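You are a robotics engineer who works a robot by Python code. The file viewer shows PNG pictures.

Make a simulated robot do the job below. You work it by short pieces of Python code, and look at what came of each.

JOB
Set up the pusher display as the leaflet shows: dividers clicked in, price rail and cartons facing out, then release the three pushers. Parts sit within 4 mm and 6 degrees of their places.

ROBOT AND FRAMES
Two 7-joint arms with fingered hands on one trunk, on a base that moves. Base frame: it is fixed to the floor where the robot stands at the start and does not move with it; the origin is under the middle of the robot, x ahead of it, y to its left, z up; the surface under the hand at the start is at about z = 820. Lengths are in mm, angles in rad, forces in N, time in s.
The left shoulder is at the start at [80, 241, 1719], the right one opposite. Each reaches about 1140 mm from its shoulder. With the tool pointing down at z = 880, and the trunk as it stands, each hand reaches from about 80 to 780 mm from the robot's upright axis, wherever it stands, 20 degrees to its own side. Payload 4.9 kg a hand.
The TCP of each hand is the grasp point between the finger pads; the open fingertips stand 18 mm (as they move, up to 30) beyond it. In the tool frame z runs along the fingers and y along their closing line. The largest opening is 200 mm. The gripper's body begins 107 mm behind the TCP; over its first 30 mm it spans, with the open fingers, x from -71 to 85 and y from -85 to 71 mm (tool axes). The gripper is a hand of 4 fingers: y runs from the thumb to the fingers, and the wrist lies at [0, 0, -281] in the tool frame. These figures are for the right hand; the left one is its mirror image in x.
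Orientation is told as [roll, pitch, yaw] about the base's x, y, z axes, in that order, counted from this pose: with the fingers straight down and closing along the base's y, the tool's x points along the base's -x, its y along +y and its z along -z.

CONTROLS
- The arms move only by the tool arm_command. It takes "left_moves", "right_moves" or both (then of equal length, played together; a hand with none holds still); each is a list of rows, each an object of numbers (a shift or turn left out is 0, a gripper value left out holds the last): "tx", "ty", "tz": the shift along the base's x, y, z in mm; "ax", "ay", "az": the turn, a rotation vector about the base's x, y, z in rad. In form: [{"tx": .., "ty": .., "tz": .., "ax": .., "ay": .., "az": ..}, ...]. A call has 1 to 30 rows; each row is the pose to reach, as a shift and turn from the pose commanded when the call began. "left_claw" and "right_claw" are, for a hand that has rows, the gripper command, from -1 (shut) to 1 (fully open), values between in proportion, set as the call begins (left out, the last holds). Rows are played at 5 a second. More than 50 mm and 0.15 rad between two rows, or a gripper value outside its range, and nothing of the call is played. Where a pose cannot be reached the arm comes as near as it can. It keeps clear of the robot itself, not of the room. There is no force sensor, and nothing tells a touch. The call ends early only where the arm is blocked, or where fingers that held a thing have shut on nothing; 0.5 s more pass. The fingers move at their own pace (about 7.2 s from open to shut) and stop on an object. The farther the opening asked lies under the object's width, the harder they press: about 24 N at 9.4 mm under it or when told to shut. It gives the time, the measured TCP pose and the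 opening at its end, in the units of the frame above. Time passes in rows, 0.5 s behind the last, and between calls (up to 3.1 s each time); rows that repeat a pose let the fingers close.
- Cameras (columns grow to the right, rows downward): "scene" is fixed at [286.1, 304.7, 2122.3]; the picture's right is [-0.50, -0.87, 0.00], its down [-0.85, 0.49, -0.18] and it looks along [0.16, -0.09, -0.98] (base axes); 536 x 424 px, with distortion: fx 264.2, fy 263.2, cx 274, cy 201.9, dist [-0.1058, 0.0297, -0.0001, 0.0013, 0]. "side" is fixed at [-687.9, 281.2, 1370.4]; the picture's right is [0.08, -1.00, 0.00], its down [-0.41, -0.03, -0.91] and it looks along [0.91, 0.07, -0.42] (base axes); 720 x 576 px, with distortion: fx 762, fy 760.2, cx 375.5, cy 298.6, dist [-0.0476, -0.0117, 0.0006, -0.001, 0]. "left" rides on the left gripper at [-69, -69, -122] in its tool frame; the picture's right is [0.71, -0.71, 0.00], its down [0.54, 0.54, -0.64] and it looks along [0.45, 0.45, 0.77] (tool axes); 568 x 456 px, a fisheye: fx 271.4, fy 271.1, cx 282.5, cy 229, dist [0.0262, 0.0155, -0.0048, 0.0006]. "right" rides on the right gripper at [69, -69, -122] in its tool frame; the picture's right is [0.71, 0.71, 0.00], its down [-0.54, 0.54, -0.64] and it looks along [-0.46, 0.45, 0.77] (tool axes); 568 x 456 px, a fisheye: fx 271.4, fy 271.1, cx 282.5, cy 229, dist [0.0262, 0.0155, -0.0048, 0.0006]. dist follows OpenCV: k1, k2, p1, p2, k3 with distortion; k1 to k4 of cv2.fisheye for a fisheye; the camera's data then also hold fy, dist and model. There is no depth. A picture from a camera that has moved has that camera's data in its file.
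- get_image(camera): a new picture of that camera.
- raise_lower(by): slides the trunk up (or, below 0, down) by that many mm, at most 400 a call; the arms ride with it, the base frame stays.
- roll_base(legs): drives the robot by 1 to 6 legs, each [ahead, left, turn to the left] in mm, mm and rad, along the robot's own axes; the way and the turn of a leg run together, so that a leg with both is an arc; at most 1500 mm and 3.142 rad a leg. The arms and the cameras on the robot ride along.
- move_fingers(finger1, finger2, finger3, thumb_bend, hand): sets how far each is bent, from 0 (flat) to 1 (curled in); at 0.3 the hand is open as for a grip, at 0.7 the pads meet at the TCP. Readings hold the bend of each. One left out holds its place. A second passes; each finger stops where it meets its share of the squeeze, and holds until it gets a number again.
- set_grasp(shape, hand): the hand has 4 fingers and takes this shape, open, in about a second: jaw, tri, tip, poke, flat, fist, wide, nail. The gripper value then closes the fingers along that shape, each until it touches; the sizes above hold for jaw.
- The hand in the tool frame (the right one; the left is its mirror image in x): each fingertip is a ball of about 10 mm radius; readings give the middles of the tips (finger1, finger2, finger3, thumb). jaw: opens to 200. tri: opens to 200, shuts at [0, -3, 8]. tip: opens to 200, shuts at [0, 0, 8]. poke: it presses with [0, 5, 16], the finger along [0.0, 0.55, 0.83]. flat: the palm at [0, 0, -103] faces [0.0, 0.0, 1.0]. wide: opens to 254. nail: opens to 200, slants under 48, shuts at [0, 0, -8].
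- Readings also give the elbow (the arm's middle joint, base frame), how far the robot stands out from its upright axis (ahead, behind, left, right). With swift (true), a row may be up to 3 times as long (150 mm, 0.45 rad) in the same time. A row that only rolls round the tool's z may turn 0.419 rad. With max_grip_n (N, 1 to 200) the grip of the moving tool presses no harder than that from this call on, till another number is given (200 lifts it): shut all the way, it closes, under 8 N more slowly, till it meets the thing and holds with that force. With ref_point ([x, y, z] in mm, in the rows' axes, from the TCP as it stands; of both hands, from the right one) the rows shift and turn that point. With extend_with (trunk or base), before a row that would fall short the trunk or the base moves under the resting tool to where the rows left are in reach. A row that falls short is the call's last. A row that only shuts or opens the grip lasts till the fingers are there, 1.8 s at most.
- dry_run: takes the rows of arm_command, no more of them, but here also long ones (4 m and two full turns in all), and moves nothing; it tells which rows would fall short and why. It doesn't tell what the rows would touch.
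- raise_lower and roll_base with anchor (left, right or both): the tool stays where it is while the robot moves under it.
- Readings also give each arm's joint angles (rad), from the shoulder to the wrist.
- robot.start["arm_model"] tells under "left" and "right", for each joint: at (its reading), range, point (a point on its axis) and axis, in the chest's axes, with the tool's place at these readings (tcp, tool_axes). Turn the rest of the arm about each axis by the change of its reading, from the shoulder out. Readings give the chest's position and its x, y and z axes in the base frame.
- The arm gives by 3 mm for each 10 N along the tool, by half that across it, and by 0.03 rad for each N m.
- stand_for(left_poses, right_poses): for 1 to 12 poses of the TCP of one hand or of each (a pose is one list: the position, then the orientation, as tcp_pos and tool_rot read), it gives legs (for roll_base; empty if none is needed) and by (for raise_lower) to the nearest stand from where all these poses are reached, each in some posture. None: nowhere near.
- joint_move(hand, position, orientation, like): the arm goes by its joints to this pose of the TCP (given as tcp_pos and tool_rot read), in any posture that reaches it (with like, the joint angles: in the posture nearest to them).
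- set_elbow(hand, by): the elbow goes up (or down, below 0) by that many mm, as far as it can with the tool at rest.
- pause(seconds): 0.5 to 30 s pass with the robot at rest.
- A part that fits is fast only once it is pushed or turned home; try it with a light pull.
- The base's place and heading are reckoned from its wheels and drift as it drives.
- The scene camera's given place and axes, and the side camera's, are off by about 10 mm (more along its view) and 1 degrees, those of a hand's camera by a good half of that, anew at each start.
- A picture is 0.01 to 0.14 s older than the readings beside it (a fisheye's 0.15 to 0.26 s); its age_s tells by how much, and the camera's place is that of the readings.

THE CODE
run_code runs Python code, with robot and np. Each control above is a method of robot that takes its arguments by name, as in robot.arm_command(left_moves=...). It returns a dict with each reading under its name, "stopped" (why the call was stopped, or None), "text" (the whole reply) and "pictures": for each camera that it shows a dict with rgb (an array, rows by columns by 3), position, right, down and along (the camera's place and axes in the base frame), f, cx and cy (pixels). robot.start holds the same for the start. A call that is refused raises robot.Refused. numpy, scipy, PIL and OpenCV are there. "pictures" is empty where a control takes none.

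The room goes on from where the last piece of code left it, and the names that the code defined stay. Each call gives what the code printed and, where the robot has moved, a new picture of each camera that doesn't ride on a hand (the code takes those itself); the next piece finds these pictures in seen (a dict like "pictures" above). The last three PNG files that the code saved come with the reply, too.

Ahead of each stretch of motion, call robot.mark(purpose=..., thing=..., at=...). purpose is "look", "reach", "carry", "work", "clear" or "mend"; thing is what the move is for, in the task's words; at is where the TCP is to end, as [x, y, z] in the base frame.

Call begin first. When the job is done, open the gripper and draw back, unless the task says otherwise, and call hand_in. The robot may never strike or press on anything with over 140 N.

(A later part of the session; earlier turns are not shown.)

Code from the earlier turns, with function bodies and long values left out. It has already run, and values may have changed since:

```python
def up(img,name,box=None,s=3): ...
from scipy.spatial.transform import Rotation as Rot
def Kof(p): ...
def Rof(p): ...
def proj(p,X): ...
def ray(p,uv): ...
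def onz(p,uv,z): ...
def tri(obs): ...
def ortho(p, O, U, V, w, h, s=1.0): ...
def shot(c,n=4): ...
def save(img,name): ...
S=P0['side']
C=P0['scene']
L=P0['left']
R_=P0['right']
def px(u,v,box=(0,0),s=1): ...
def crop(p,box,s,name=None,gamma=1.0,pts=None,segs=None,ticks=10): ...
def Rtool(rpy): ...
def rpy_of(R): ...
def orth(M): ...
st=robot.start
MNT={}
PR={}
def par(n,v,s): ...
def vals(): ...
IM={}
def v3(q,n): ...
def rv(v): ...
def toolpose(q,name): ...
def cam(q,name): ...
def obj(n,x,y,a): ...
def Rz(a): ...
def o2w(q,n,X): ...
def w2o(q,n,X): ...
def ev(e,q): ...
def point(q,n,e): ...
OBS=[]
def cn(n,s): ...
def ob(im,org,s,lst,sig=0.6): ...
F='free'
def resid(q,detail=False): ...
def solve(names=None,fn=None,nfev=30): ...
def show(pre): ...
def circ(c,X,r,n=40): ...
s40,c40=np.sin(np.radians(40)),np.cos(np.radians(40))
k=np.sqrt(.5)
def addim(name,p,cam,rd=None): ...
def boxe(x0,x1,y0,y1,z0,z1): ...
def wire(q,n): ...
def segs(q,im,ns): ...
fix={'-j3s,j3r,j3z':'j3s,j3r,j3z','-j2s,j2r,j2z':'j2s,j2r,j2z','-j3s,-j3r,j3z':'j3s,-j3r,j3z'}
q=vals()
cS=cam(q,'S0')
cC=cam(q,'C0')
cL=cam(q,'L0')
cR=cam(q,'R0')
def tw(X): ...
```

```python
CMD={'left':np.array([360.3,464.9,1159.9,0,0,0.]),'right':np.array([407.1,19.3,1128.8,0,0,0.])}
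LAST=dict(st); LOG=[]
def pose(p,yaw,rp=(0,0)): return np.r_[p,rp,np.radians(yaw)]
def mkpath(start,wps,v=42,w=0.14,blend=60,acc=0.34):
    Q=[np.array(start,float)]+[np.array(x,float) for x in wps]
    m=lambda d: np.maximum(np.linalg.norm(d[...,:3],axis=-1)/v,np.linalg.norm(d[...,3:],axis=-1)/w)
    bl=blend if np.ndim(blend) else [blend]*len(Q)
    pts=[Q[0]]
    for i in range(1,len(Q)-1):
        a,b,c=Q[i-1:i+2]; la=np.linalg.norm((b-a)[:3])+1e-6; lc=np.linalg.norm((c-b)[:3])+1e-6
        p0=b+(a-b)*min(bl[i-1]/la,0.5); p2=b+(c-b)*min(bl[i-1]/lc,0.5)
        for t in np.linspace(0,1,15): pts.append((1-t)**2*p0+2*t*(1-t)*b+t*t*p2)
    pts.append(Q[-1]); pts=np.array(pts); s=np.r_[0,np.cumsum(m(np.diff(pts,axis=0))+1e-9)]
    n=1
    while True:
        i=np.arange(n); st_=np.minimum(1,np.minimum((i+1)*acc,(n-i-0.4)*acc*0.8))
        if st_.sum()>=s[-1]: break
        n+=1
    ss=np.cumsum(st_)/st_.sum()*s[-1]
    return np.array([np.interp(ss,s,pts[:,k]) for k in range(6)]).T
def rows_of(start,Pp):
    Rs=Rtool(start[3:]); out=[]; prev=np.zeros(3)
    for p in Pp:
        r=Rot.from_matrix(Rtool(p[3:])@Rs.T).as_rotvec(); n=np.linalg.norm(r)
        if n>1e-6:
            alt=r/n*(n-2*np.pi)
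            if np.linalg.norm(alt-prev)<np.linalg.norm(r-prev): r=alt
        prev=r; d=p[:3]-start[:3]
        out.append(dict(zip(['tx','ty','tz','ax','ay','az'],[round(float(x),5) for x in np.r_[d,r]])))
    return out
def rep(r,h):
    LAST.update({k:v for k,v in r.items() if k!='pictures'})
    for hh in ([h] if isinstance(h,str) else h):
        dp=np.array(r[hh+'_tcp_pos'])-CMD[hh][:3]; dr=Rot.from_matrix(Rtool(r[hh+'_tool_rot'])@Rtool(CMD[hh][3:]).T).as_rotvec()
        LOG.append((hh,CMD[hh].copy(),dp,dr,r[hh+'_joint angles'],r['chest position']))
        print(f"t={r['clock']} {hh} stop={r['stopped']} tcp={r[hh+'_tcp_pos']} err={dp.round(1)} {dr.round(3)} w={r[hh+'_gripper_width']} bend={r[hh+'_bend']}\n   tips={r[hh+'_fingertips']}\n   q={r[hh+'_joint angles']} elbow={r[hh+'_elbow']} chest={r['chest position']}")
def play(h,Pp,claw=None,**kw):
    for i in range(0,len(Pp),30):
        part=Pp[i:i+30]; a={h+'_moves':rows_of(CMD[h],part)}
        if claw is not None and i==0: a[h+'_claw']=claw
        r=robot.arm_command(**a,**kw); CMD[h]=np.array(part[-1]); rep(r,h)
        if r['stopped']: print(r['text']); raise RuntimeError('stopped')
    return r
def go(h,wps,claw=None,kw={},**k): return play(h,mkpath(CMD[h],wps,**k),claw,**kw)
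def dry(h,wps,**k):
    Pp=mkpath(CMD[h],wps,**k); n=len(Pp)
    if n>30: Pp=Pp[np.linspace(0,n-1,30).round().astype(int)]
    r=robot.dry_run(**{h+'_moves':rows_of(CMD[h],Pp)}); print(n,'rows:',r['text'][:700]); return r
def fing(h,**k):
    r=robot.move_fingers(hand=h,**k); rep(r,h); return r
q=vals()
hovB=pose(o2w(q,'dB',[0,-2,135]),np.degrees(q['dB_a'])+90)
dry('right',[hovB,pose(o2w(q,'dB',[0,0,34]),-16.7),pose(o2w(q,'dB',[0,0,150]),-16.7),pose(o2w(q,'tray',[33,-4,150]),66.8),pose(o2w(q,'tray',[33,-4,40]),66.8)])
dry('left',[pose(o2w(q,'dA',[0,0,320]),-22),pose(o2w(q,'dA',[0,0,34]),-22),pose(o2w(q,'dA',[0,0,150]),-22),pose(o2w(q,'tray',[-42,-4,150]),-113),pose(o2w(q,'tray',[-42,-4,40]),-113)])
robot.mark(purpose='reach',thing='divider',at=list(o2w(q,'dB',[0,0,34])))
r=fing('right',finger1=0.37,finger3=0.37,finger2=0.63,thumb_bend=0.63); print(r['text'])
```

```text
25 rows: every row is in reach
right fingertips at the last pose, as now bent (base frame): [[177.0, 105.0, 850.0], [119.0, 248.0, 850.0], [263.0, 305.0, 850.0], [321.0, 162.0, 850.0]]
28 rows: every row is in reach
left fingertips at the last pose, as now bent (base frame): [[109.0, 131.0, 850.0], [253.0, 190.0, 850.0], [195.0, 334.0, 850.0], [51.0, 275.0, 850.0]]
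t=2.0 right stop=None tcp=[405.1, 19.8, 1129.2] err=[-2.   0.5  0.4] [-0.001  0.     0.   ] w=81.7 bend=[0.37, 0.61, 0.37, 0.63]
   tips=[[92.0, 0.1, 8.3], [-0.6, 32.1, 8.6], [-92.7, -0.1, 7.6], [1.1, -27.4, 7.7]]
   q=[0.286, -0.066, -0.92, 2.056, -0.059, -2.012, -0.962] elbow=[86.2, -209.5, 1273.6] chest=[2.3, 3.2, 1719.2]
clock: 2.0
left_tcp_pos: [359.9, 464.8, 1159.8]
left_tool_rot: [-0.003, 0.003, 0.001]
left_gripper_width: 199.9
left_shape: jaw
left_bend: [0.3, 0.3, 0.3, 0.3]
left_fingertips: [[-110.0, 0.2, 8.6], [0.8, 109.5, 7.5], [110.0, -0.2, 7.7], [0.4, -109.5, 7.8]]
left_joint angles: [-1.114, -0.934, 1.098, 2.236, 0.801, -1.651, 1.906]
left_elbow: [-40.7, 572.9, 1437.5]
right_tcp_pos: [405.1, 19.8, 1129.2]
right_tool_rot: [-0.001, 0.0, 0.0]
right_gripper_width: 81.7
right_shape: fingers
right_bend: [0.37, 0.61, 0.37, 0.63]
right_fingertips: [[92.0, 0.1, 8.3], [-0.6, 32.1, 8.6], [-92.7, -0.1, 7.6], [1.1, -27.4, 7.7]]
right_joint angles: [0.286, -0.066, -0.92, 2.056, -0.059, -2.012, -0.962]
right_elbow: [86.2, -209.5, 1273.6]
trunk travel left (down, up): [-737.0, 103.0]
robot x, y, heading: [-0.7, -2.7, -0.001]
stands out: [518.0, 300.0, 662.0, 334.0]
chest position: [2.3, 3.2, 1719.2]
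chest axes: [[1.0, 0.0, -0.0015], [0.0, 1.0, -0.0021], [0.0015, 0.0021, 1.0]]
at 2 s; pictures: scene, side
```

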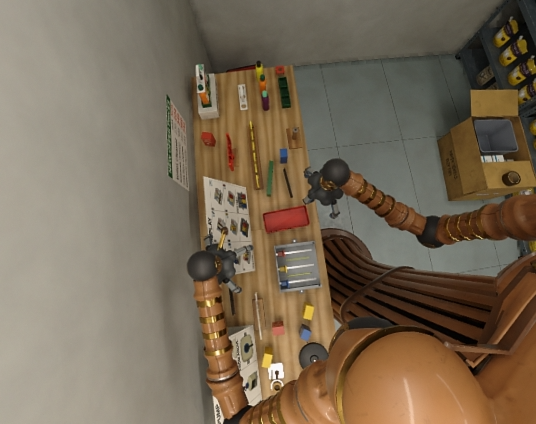

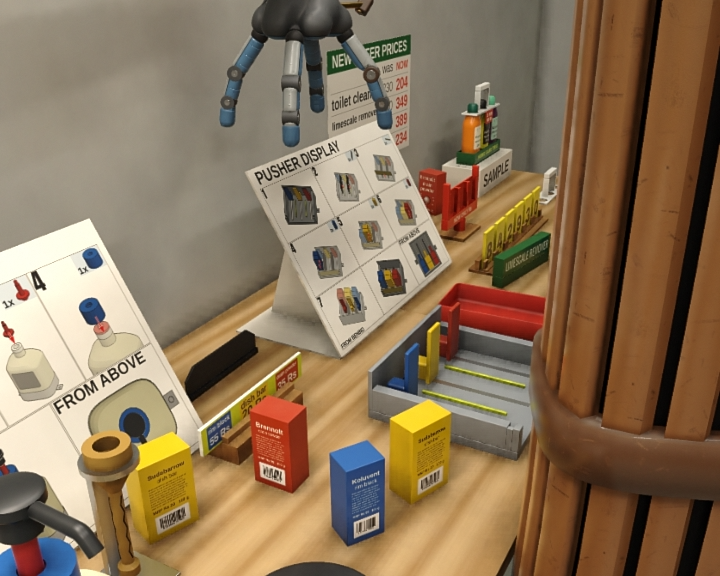

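```python
hovB=pose(o2w(q,'dB',[0,-1,125]),np.degrees(q['dB_a'])+90)
r=go('right',[hovB])
R1=shot('right'); addim('R1',R1,'right',r)
q=vals()
crop(R1,(0,0,568,456),2,'a.png',gamma=0.7,segs=segs(q,'R1',['dB','b2','tray']),ticks=50)
crop(R1,(110,60,400,280),5,'b.png',gamma=0.6)
```

```text
t=4.3 right stop=None tcp=[574.6, 44.4, 941.9] err=[-1.3 -0.1  0. ] [-0.005 -0.     0.004] w=81.7 bend=[0.37, 0.63, 0.37, 0.63]
   tips=[[92.0, 0.1, 8.3], [-0.2, 26.8, 7.7], [-92.7, -0.1, 7.6], [1.1, -27.4, 7.7]]
   q=[0.08, 0.367, -0.895, 1.216, 0.283, -1.457, -0.534] elbow=[266.4, -223.2, 1312.2] chest=[4.6, 3.9, 1717.7]
R1 pose from picture [574.42   44.349 941.543] [-0.005 -0.001 -0.287] reading [574.6  44.4 941.9] [-0.005 -0.002 -0.288]
at 4 s; pictures: scene, side, a.png, b.png
```

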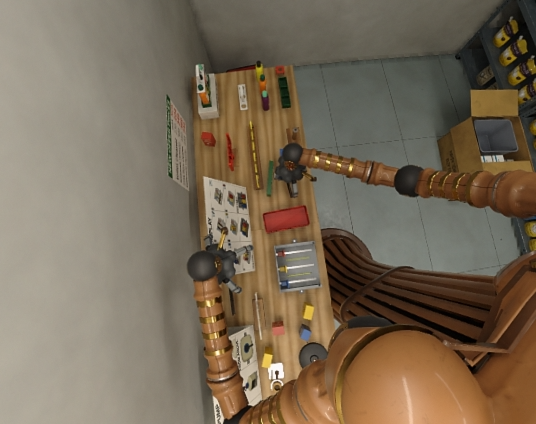

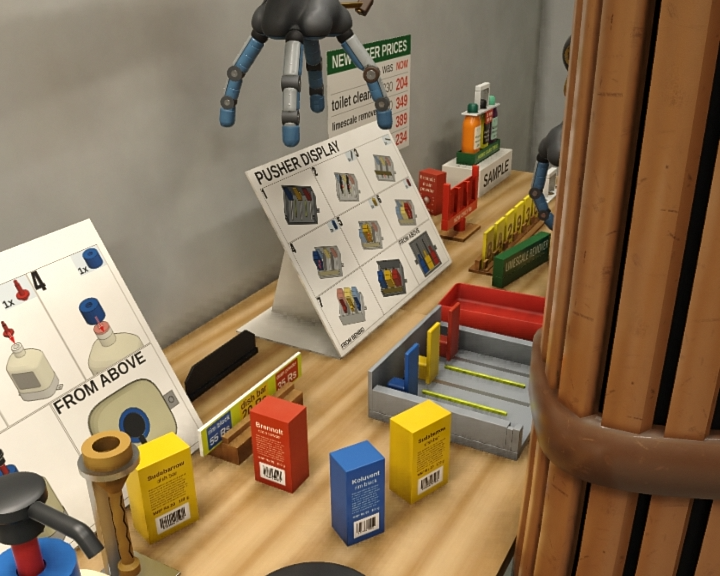

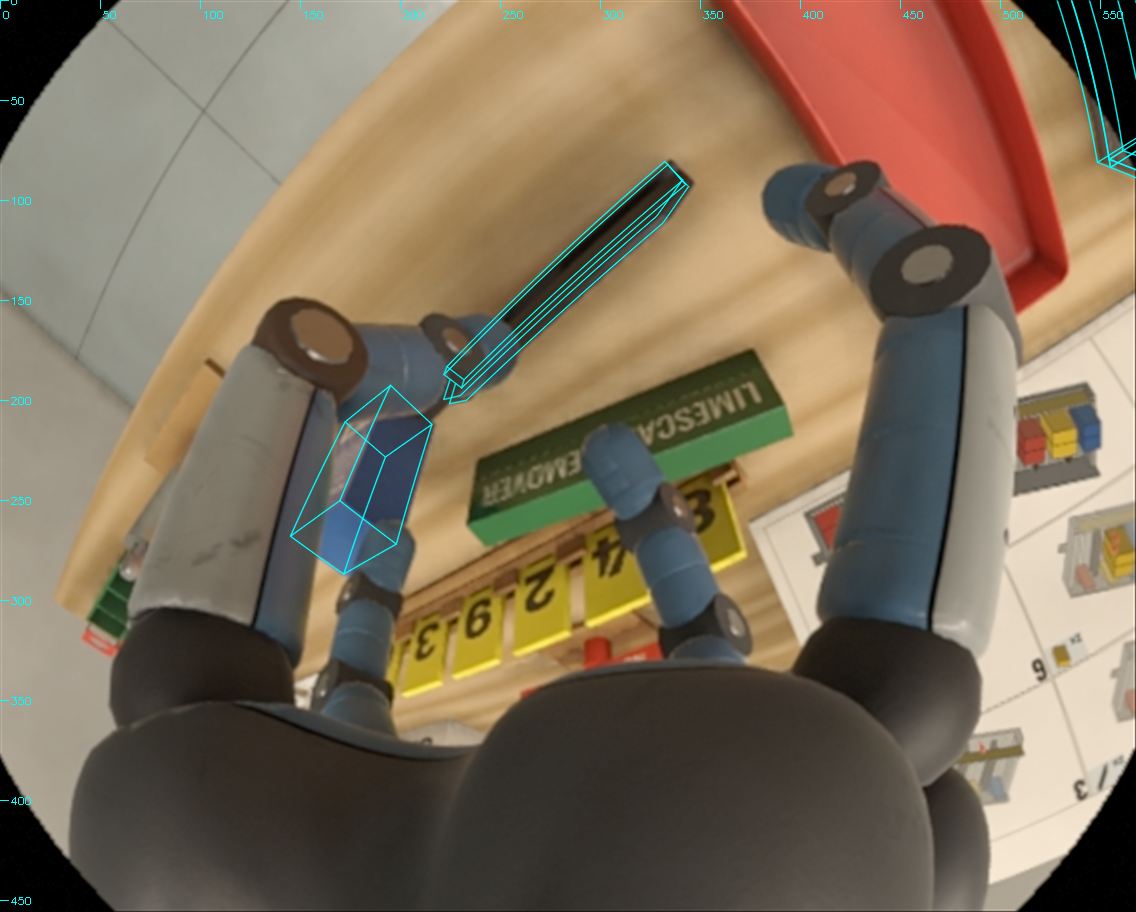

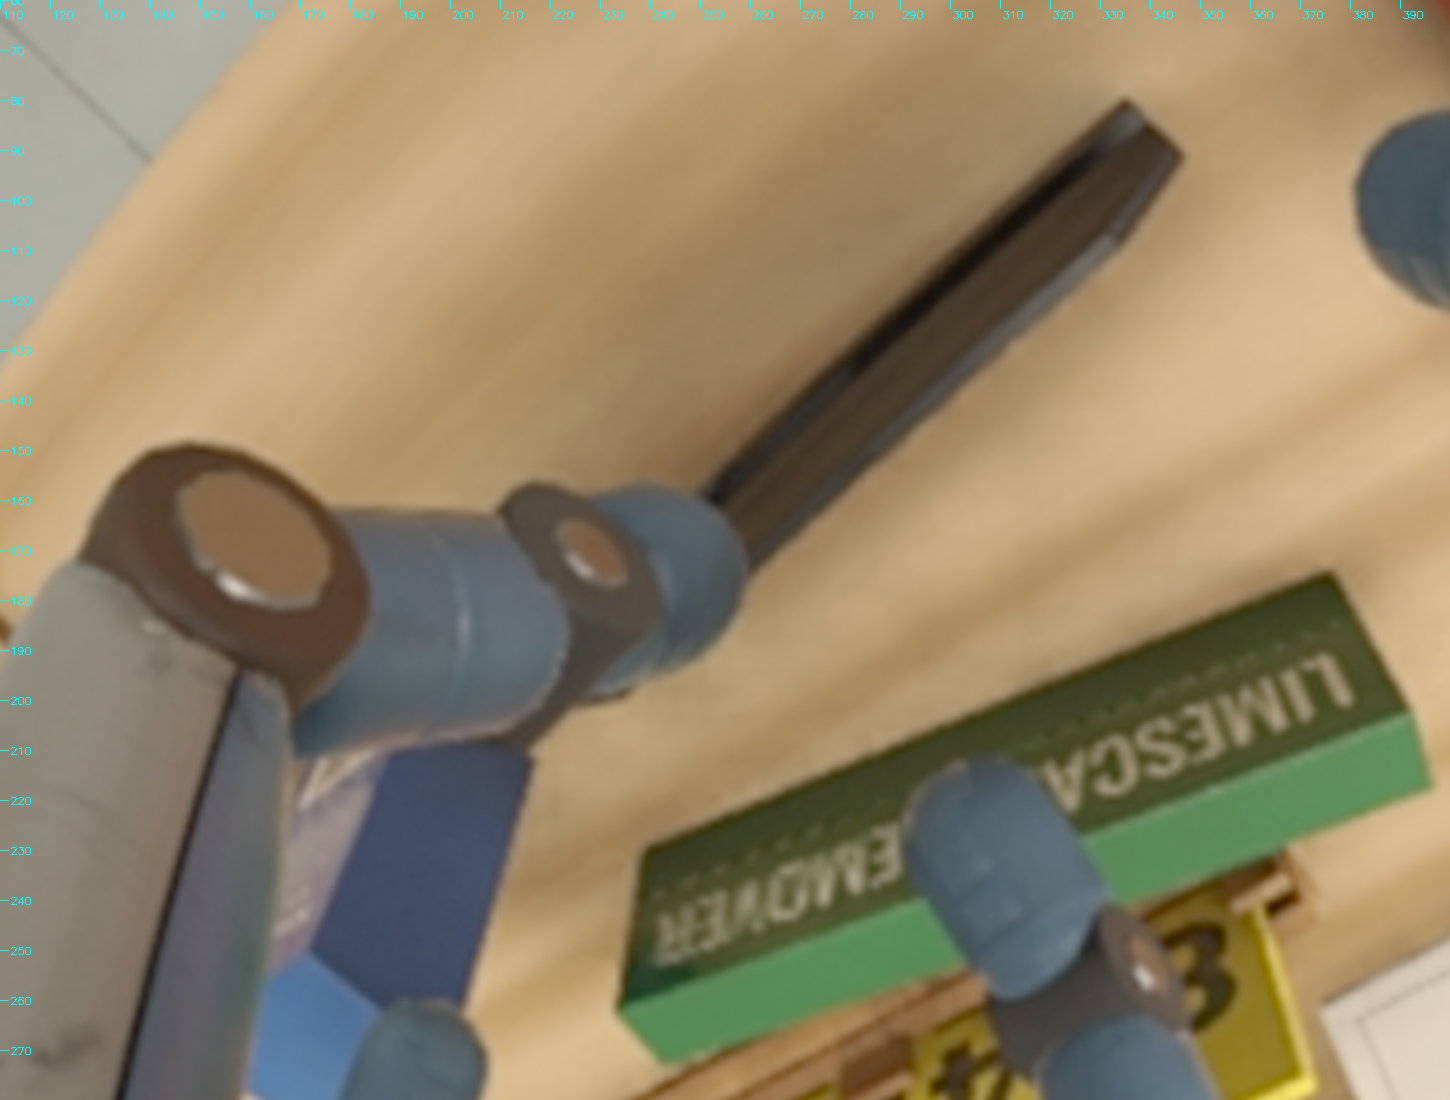

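```python
from scipy.ndimage import map_coordinates, gaussian_filter1d
EDG=[]   # (im,obj,eA,eB,t[],uv[],n[],sig)
HELD={}  # held object name -> (image name) ; params n_t*, n_r* ; nominal (t,R) in tool frame
def o2w_any(q,n,X,im=None):
    if n in HELD:
        t,Rt=toolpose(q,im); t0,Rn=HELD[n]
        return (np.asarray(X,float)-t0)@(Rt@rv(v3(q,n+'_r'))@Rn).T+t+Rt@v3(q,n+'_t')
    return o2w(q,n,X)
def hold(n,grasp,yaw_rel,st=2,sr=0.03):
    # grasp: point of the object at the TCP ; yaw_rel: tool yaw minus object yaw (deg)
    HELD[n]=(np.array(grasp,float),Rtool([0,0,np.radians(yaw_rel)]).T)
    for i in range(3): par(f'{n}_t{i}',0,st if np.isscalar(st) else st[i]); par(f'{n}_r{i}',0,sr if np.isscalar(sr) else sr[i])
def point(q,n,e):
    if n=='free': return v3(q,e)
    if n in IM:
        t,Rt=toolpose(q,n); return t+Rt@ev(e,q)
    if '@' in n:
        a,b=n.split('@'); return o2w_any(q,a,ev(e,q),b)
    return o2w(q,n,ev(e,q))
def edge(im,n,eA,eB,t0=0.05,t1=0.95,N=12,rng=3.0,sig=0.4,verbose=True):
    q=vals(); c=cam(q,im); A=point(q,n,eA);B=point(q,n,eB); t=np.linspace(t0,t1,N)
    img=IM[im]['p']['rgb'].astype(float)
    uv=proj(c,A+np.outer(t,B-A)); d=proj(c,A+np.outer(t+1e-3,B-A))-uv; ln=np.linalg.norm(d,axis=1); d/=ln[:,None]; nn=np.c_[-d[:,1],d[:,0]]
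    hw=min(3,max(0.7,ln.mean()*1e3*(t1-t0)/N/2))
    s=np.arange(-rng-1.5,rng+1.51,0.1); out=[];keep=[]
    for i in range(N):
        G=uv[i]+s[:,None,None]*nn[i]+np.linspace(-hw,hw,7)[None,:,None]*d[i]
        pr=np.stack([map_coordinates(img[...,k],[G[...,1],G[...,0]],order=1,mode='nearest').mean(1) for k in range(3)],-1)
        g=np.linalg.norm(gaussian_filter1d(pr,6,axis=0,order=1),axis=1)*10; g[np.abs(s)>rng]=0; j=g.argmax()
        if g[j]>3 and abs(s[j])<rng-0.15: out.append(s[j]); keep.append(i)
    out=np.array(out)
    EDG[:]=[e for e in EDG if not(e[:4]==(im,n,eA,eB) and e[8]==(t0,t1))]
    if verbose: print(im,n,eA,'|',eB,len(keep),out.round(1))
    if len(keep)>=2: EDG.append((im,n,eA,eB,t[keep],uv[keep]+out[:,None]*nn[keep],nn[keep],sig*np.sqrt(len(keep)/2),(t0,t1)))
def resid(q,detail=False,ims=None):
    out=[]; by={}; be={}
    for o in OBS:
        if ims is None or o[0] in ims: by.setdefault(o[0],[]).append(o)
    for o in EDG:
        if ims is None or o[0] in ims: be.setdefault(o[0],[]).append(o)
    for im in sorted(set(by)|set(be)):
        c=cam(q,im); l=by.get(im)
        if l:
            X=np.array([point(q,o[1],o[2]) for o in l]); r=proj(c,X)-np.array([o[3] for o in l])
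            if detail: print(im,'rms',np.sqrt((r**2).mean()).round(2),[(o[1],o[2],x.round(1)) for o,x in zip(l,r) if np.abs(x).max()>2*o[4]])
            out.append((r/np.array([o[4] for o in l])[:,None]).ravel())
        l=be.get(im)
        if l:
            X=[]
            for e in l:
                A=point(q,e[1],e[2]);B=point(q,e[1],e[3]); X.append(A+np.outer(e[4],B-A))
            r=((proj(c,np.vstack(X))-np.vstack([e[5] for e in l]))*np.vstack([e[6] for e in l])).sum(1)
            out.append(r/np.concatenate([[e[7]]*len(e[4]) for e in l]))
            if detail:
                sp=np.split(r,np.cumsum([len(e[4]) for e in l])[:-1])
                print(im,'edges rms',np.sqrt((r**2).mean()).round(2),[(e[1],e[2],e[3],x.round(1)) for e,x in zip(l,sp) if np.sqrt((x**2).mean())>0.7])
    return np.concatenate(out)
def names(*pre): return [n for n in PR if any(n==p or (p.endswith('_') and n.startswith(p)) for p in pre)]
def lsolve(ims,*pre):
    c=solve(names(*pre),lambda q:resid(q,ims=ims)); resid(vals(),True,ims); show(pre)
def epts(im): return np.vstack([e[5] for e in EDG if e[0]==im])
ob('R1',(110,60),5,[('dB','df,-dl,0',1126,96),('dB','-dt,-dl,de',1188,157),('dB','-dt,-dl+dc2,dh',1120,244),('b2','+-0',535,760),('b2','++h',308,950),(F,'g1',1410,710),(F,'g2',1433,786),(F,'g3',615,1006),(F,'g4',668,1065),('R1','j3s,-27.5,j3z',592,549),('R1','j3s,27.5,j3z',1149,963)])
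ob('R1',(0,0),2,[('R1','92.5,-j3s,j3z',840,184),('R1','-92.5,-j3s,j3z',346,592)],1.0)
edge('R1','dB','df,-dl,0','df,dl,0',0.05,0.6); edge('R1','dB','-dt,-dl,dh','-dt,dl,dh',0.15,0.6)
import time; t_=time.time(); print(solve()); print(time.time()-t_); resid(vals(),True); show(['left_','right_','R1_','z0','tray_','dB_','b2_','dl','dh','df','dt','de','bw','bh'])
q=vals(); print(w2o(q,'dB',toolpose(q,'R1')[0]), w2o(q,'dB',CMD['right'][:3]), w2o(q,'dB',[point(q,'b2',cn('b2',s)) for s in['++h','+-h']]))
```

```text
R1 dB df,-dl,0 | df,dl,0 12 [-0.8 -0.8 -0.9 -0.9 -0.9 -0.9 -1.3 -1.1 -1.  -0.9 -1.  -0.9]
R1 dB -dt,-dl,dh | -dt,dl,dh 11 [-1.2 -1.  -1.2 -1.  -1.2 -1.  -1.1 -0.9 -1.1 -1.  -0.9]
316.53508022272416
1.3974874019622803
C0 rms 0.33 []
L0 rms 0.32 []
R0 rms 0.37 []
R1 rms 7.47 [('R1', 'j3s,-27.5,j3z', array([19.5, 19.9])), ('R1', 'j3s,27.5,j3z', array([-19.,  -6.])), ('R1', '92.5,-j3s,j3z', array([-11.8,  10. ])), ('R1', '-92.5,-j3s,j3z', array([ 4.6, -3.9]))]
R1 edges rms 0.14 []
S0 rms 0.3 []
left_t0=4.6±0.4; left_r0=0.03°±0.10; left_t1=4.0±0.5; left_r1=-0.36°±0.12; left_t2=10.7±0.6; left_r2=-0.28°±0.08; right_t0=3.6±0.4; right_r0=0.29°±0.13; right_t1=6.3±0.5; right_r1=-0.24°±0.13; right_t2=-5.3±0.6; right_r2=-0.41°±0.09; z0=818.5±1.0; tray_x=193.0±0.8; tray_y=222.3±0.7; tray_a=-23.13°±0.12; b2_x=701.2±1.4; b2_y=-1.3±0.8; b2_a=153.85°±0.99; dB_x=575.0±0.9; dB_y=45.7±0.7; dB_a=-106.57°±0.29; bw=43.1±0.5; bh=93.7±0.5; dl=77.9±0.5; dh=43.5±0.9; de=28.2±0.8; df=5.9±0.5; dt=1.9±0.4; R1_t0=0.1±0.5; R1_r0=-0.02°±0.11; R1_t1=-0.2±0.5; R1_r1=0.00°±0.11; R1_t2=0.1±0.5; R1_r2=-0.01°±0.11
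[  1.586   0.115 123.293] [  0.914   1.202 123.342] [[ 22.65  110.266  93.735]
 [-11.664 116.056  93.735]]
at 4 s; pictures: none, as the robot has not moved
```

```python
fix={'j3s,-27.5,j3z':'j3s,-ra,za','j3s,27.5,j3z':'j3s,ra,za','92.5,-j3s,j3z':'rb,-j3s,zb','-92.5,-j3s,j3z':'-rb,-j3s,zb'}
OBS[:]=[(o[0],o[1],fix.get(o[2],o[2]),o[3],o[4]) for o in OBS]
for k_,v in dict(ra=40,za=-12,rb=100,zb=-15,ra2=60,za2=-50,rb2=95,zb2=-55).items(): par(k_,v,10)
PR['j3r'][2]=5
ob('R1',(0,0),2,[('R1','rb2,-j2s,zb2',926,264),('R1','-rb2,-j2s,zb2',321,688),('R1','j2s,ra2,za2',736,625)],1.0)
ob('R1',(110,60),5,[('R1','j2s+0.5,-ra2,za2',255,536)],2)
print(solve()); resid(vals(),True); show(['left_','right_','R1_','z0','tray_','dB_','b2_','dl','dh','df','dt','de','bw','bh','ra','za','rb','zb','ra2','za2','rb2','zb2','j3r','j3z','j2r','j2z','j3s','j2s'])
q=vals(); print(w2o(q,'dB',toolpose(q,'R1')[0]), w2o(q,'dB',CMD['right'][:3]), w2o(q,'dB',[point(q,'b2',cn('b2',s)) for s in['++h','+-h']]))
c=cam(q,'R1'); t,Rt=toolpose(q,'R1')
crop(R1,(150,60,450,320),4,'a.png',gamma=0.6,segs=[circ(c,t+Rt@f,10) for f in [[92.5,0,8],[0,27.5,8],[-92.5,0,8],[0,-27.5,8]]])
```

```text
70.12367440086996
C0 rms 0.32 []
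L0 rms 0.33 []
R0 rms 0.33 []
R1 rms 1.02 [('R1', 'j3s,ra,za', array([-5.5,  0.5]))]
R1 edges rms 0.14 []
S0 rms 0.29 []
left_t0=4.5±0.4; left_r0=0.09°±0.10; left_t1=3.7±0.5; left_r1=-0.39°±0.12; left_t2=10.8±0.6; left_r2=-0.28°±0.08; right_t0=3.4±0.4; right_r0=0.36°±0.12; right_t1=6.0±0.5; right_r1=-0.26°±0.13; right_t2=-5.8±0.7; right_r2=-0.47°±0.08; z0=818.8±1.0; tray_x=192.9±0.8; tray_y=222.4±0.7; tray_a=-23.13°±0.12; b2_x=701.0±1.4; b2_y=-1.5±0.8; b2_a=153.85°±0.99; dB_x=574.8±0.9; dB_y=45.6±0.7; dB_a=-106.59°±0.29; bw=43.1±0.5; bh=93.7±0.5; j3r=107.1±0.4; j3z=-18.0±0.6; j3s=10.0±0.2; j2r=93.3±0.4; j2z=-57.9±0.6; j2s=10.9±0.2; dl=77.9±0.5; dh=43.4±0.9; de=28.2±0.8; df=5.9±0.5; dt=1.8±0.4; R1_t0=0.2±0.5; R1_r0=-0.02°±0.11; R1_t1=-0.2±0.5; R1_r1=-0.00°±0.11; R1_t2=0.1±0.5; R1_r2=-0.01°±0.11; ra=41.1±0.3; za=-14.1±0.7; rb=100.0±0.6; zb=-17.8±1.0; ra2=67.0±0.7; za2=-47.2±0.9; rb2=94.9±0.5; zb2=-59.4±0.8
[  1.39    0.313 123.03 ] [  0.75    1.369 123.084] [[ 22.698 110.298  93.674]
 [-11.638 116.082  93.674]]
at 4 s; pictures: a.png
```

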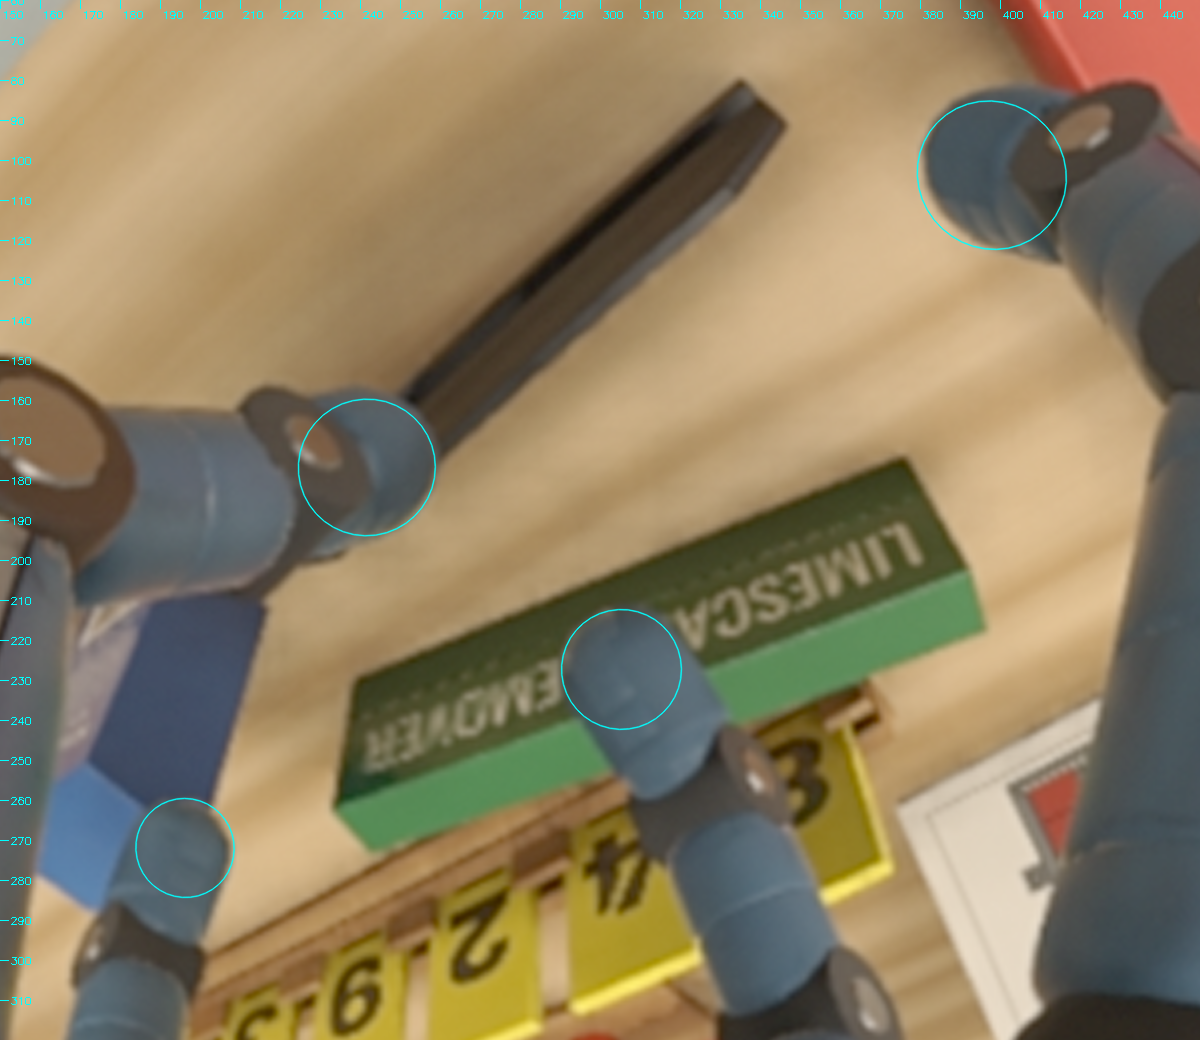

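```python
OBS[:]=[o for o in OBS if not(o[2]=='j3s,ra,za')]
off=CMD['right'][:3]-toolpose(q,'R1')[0]
g=pose(o2w(q,'dB',[0,-2.3,35])+off,np.degrees(q['dB_a'])+90-0.2)
r=go('right',[g],v=30)
R2=shot('right'); addim('R2',R2,'right',r); q=vals()
c=cam(q,'R2'); t,Rt=toolpose(q,'R2')
crop(R2,(110,50,450,330),4,'a.png',gamma=0.6,segs=segs(q,'R2',['dB','b2']))
edge('R2','dB','df,-dl,0','df,dl,0',0.05,0.35); edge('R2','dB','-dt,-dl,dh','-dt,dl,dh',0.15,0.45)
```

```text
t=6.0 right stop=None tcp=[573.7, 46.0, 854.7] err=[-0.1 -0.6  0.9] [-0.004 -0.001  0.005] w=81.7 bend=[0.37, 0.63, 0.37, 0.63]
   tips=[[92.0, 0.1, 8.3], [-0.2, 26.8, 7.7], [-92.7, -0.1, 7.6], [1.1, -27.4, 7.7]]
   q=[-0.061, 0.433, -0.871, 0.881, 0.349, -1.192, -0.531] elbow=[288.9, -195.8, 1325.7] chest=[4.8, 3.9, 1717.7]
R2 pose from picture [572.576  46.069 853.13 ] [-0.003 -0.002 -0.29 ] reading [573.7  46.  854.7] [-0.004 -0.002 -0.288]
R2 dB df,-dl,0 | df,dl,0 12 [-1.3 -1.4 -1.2 -1.3 -1.3 -1.1 -1.3 -1.2 -1.1 -1.2 -1.2 -1.1]
R2 dB -dt,-dl,dh | -dt,dl,dh 11 [-2.7 -2.7 -2.7 -2.6 -2.5 -2.7 -2.6 -2.7 -2.5 -2.6 -2.6]
at 6 s; pictures: scene, side, a.png
```

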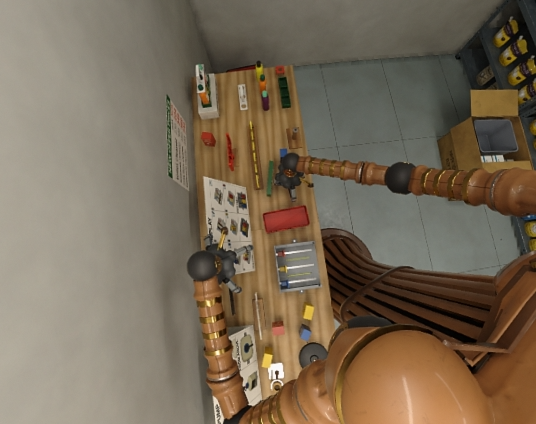

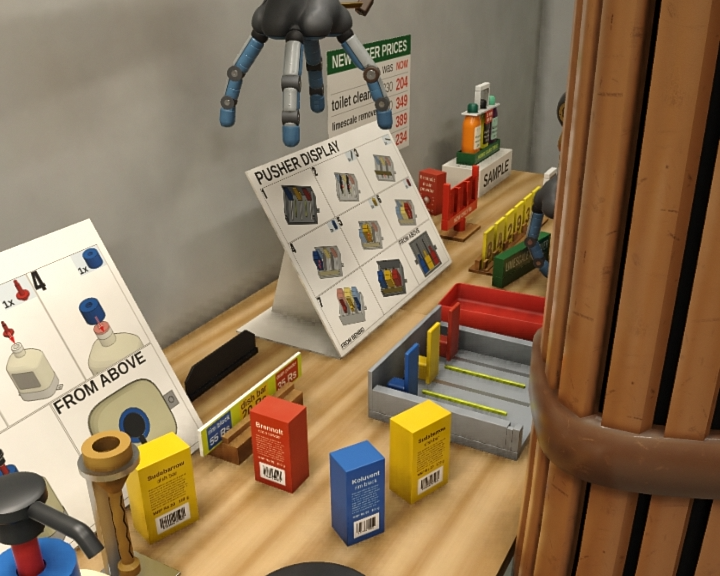

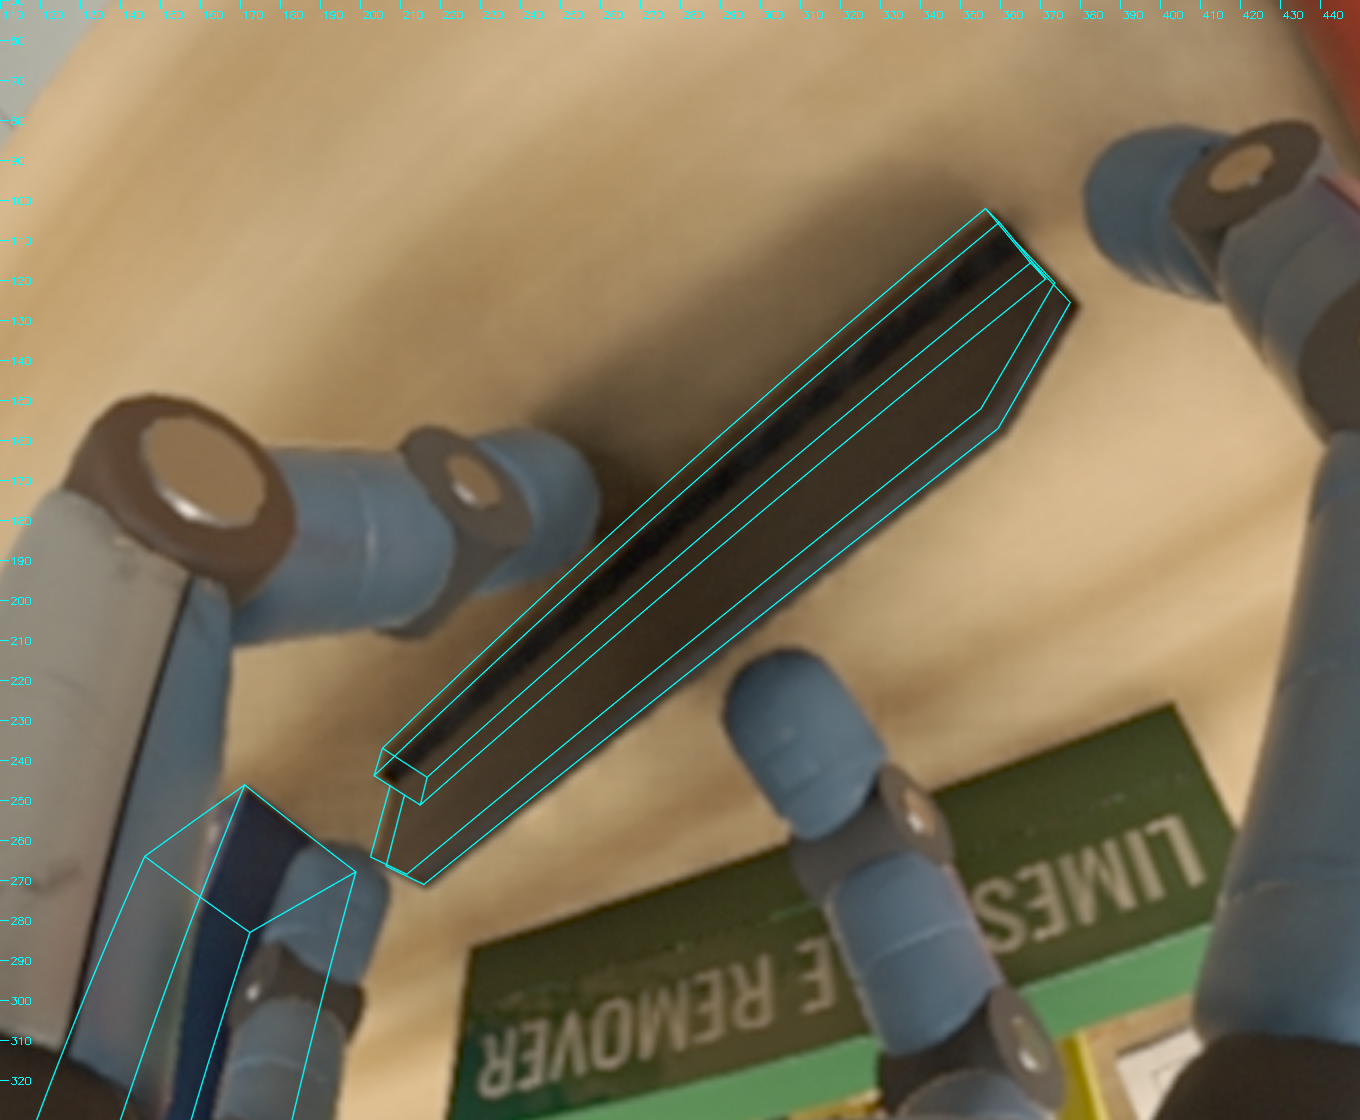

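```python
ob('R2',(110,50),4,[('dB','df,-dl,0',992,212),('dB','-dt,-dl,de',1083,307),('dB','-dt,-dl+dc2,dh',1007,434),('dB','-dt,dl-dc,dh',428,890),('dB','dt,dl,de',375,861),('dB','df,dl,0',386,752),('b2','++0',247,787)])
edge('R2','dB','df,-dl,0','df,dl,0',0.7,0.97); edge('R2','dB','-dt,-dl,dh','-dt,dl,dh',0.55,0.87,rng=4)
print(solve()); resid(vals(),True); show(['R2_','z0','tray_','dB_','dl','dh','df','dt','de'])
q=vals(); t,Rt=toolpose(q,'R2'); print(w2o(q,'dB',t), np.degrees(rpy_of(Rt))-[0,0,np.degrees(q['dB_a'])])
r=fing('right',finger2=0.73,thumb_bend=0.73); print(r['text'][-300:])
R3=shot('right'); addim('R3',R3,'right',r); q=vals()
crop(R3,(110,50,450,330),4,'a.png',gamma=0.6,segs=segs(q,'R2',['dB']))
```

```text
R2 dB df,-dl,0 | df,dl,0 12 [-1.  -0.8 -0.8 -0.8 -0.9 -0.9 -0.7 -0.8 -0.8 -0.9 -0.8 -0.7]
R2 dB -dt,-dl,dh | -dt,dl,dh 12 [-2.1 -2.  -2.  -1.9 -2.  -1.8 -1.6 -1.7 -1.6 -1.5 -1.5 -1.5]
57.97969156518137
C0 rms 0.33 []
L0 rms 0.32 []
R0 rms 0.33 []
R1 rms 0.34 []
R1 edges rms 0.17 []
R2 rms 0.3 []
R2 edges rms 0.19 []
S0 rms 0.29 []
z0=819.4±0.9; tray_x=193.0±0.8; tray_y=222.6±0.7; tray_a=-23.12°±0.12; dB_x=574.4±0.7; dB_y=46.4±0.5; dB_a=-106.65°±0.16; dl=77.6±0.4; dh=43.5±0.7; de=28.4±0.6; df=6.2±0.3; dt=1.8±0.2; R2_t0=0.1±0.4; R2_r0=0.02°±0.11; R2_t1=-0.5±0.4; R2_r1=-0.01°±0.11; R2_t2=-0.4±0.5; R2_r2=0.01°±0.10
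[ 1.135 -0.851 34.096] [-0.186 -0.129 90.116]
t=7.2 right stop=None tcp=[573.4, 46.1, 854.8] err=[-0.4 -0.5  1. ] [-0.004 -0.001  0.005] w=78.0 bend=[0.37, 0.68, 0.37, 0.72]
   tips=[[92.0, 0.1, 8.3], [-0.3, 14.0, 8.8], [-92.7, -0.1, 7.6], [0.2, -5.2, 6.0]]
   q=[-0.059, 0.433, -0.871, 0.883, 0.347, -1.194, -0.531] elbow=[289.5, -195.8, 1323.5] chest=[4.7, 4.0, 1717.7]
.347, -1.194, -0.531]
right_elbow: [289.5, -195.8, 1323.5]
trunk travel left (down, up): [-737.0, 103.0]
robot x, y, heading: [-0.7, -2.7, -0.001]
stands out: [683.0, 300.0, 662.0, 320.0]
chest position: [4.7, 4.0, 1717.7]
chest axes: [[1.0, 0.0, -0.0025], [0.0, 1.0, -0.0022], [0.0025, 0.0022, 1.0]]
R3 pose from picture [572.313  46.223 853.276] [-0.003 -0.002 -0.29 ] reading [573.4  46.1 854.8] [-0.004 -0.002 -0.288]
at 7 s; pictures: scene, side, a.png
```

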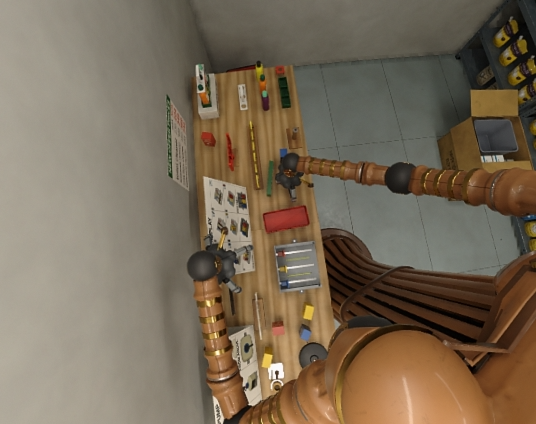

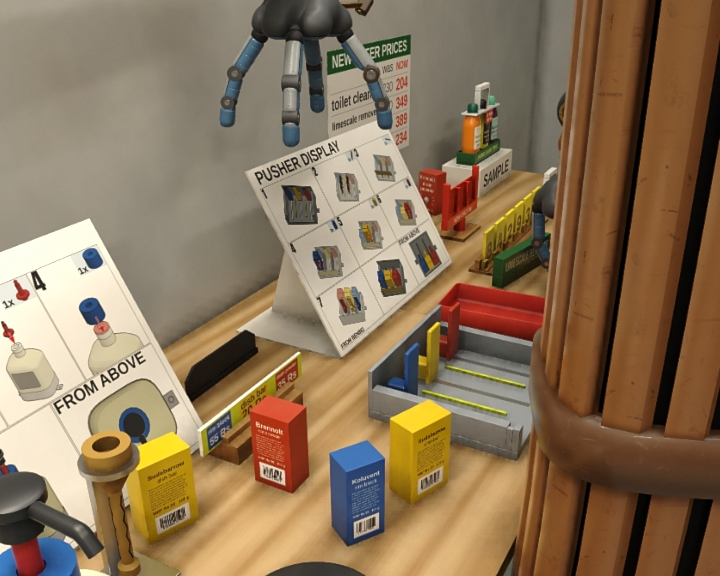

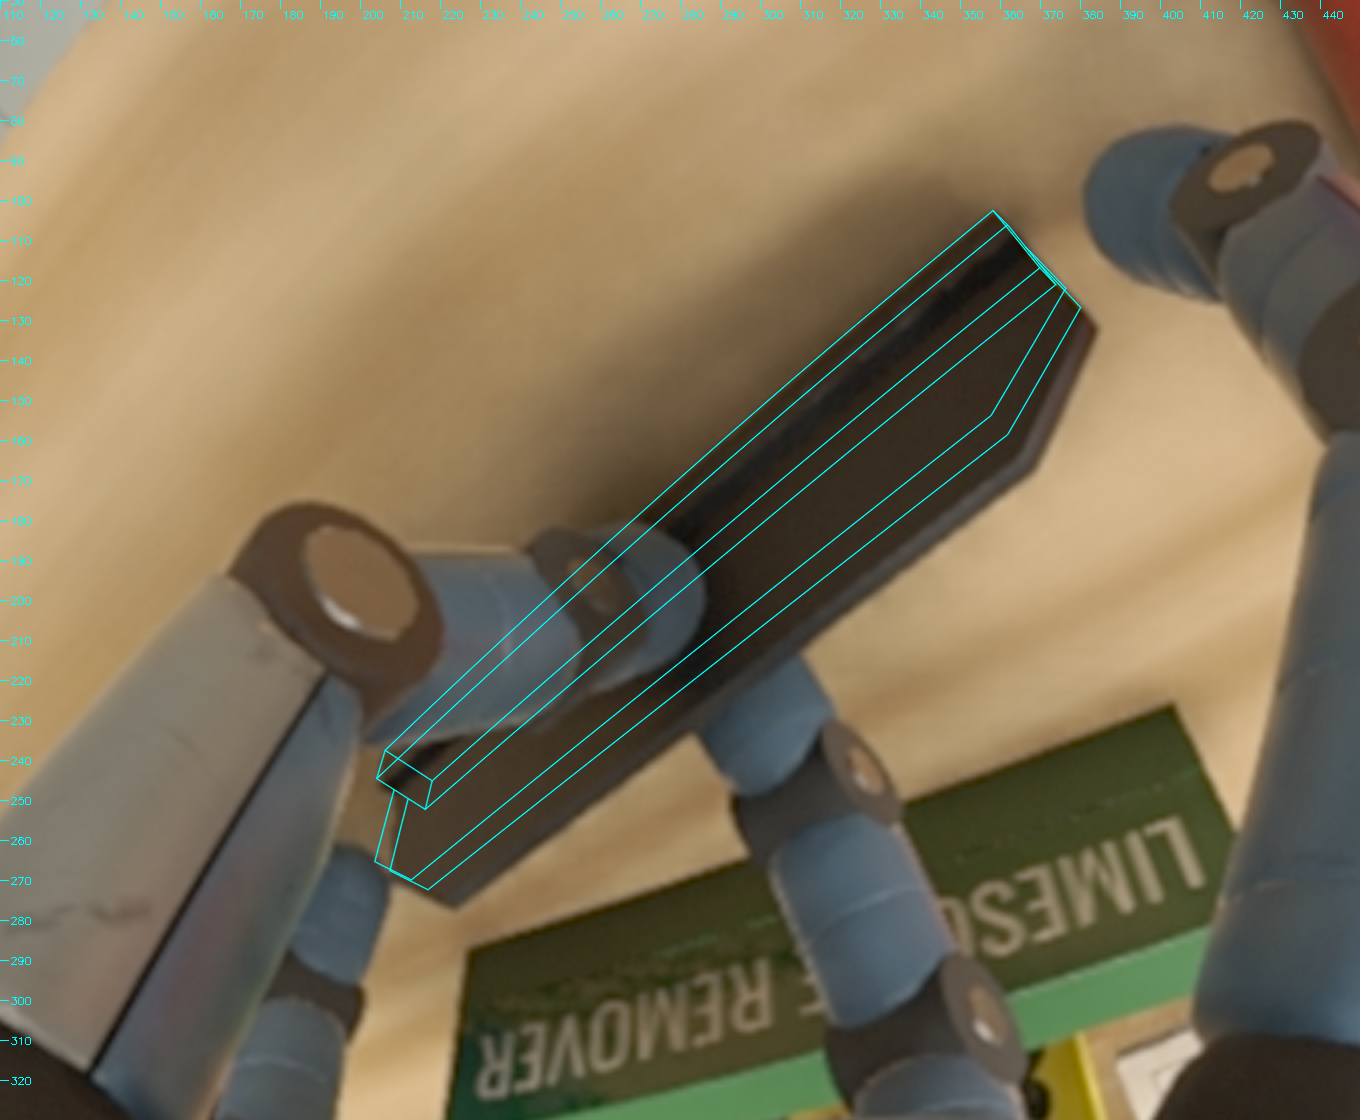

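```python
ta=np.degrees(q['tray_a'])
robot.mark(purpose='carry',thing='divider',at=list(o2w(q,'tray',[33.6,-4.2,45])))
up_=CMD['right'].copy(); up_[2]+=115
r=go('right',[up_,pose(o2w(q,'tray',[35,-4.2,142]),ta+90)],blend=30)
R4=shot('right'); addim('R4',R4,'right',r); S4=shot('side'); addim('S4',S4,'side')
hold('hB',[1.1,-0.85,34.1],90.1,st=[1,4,1.5],sr=[0.15,0.03,0.05]); PR['hB_t1'][0]=4; PR['hB_r0'][0]=0.1
def segs(q,im,ns):
    c=cam(q,im); out=[]
    for n in ns:
        if '@' in n:
            a,b=n.split('@'); out+=[proj(c,o2w_any(q,a,e,b)) for e in wire(q,KIND[a])]
        else: out+=[proj(c,o2w(q,n,e)) for e in wire(q,KIND.get(n,n))]
    return out
KIND={'hB':'dB'}
q=vals()
crop(R4,(110,0,568,330),3,'a.png',gamma=0.7,segs=segs(q,'R4',['tray','hB@R4']),ticks=20)
crop(S4,(360,200,560,470),5,'b.png',gamma=0.7,ticks=20)
```

```text
t=10.8 right stop=None tcp=[222.9, 206.6, 962.6] err=[-0.7  1.6  1.2] [-0.002  0.003 -0.004] w=77.9 bend=[0.37, 0.68, 0.37, 0.73]
   tips=[[92.0, 0.1, 8.3], [-0.3, 14.0, 8.8], [-92.7, -0.1, 7.6], [0.3, -5.4, 5.6]]
   q=[-0.009, 0.094, -1.349, 1.574, 0.094, -1.595, -1.374] elbow=[132.6, -203.1, 1276.9] chest=[1.7, 4.7, 1720.3]
R4 pose from picture [222.981 205.656 961.468] [0.001 0.005 1.162] reading [222.9 206.6 962.6] [0.002 0.003 1.163]
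at 11 s; pictures: scene, side, a.png, b.png
```

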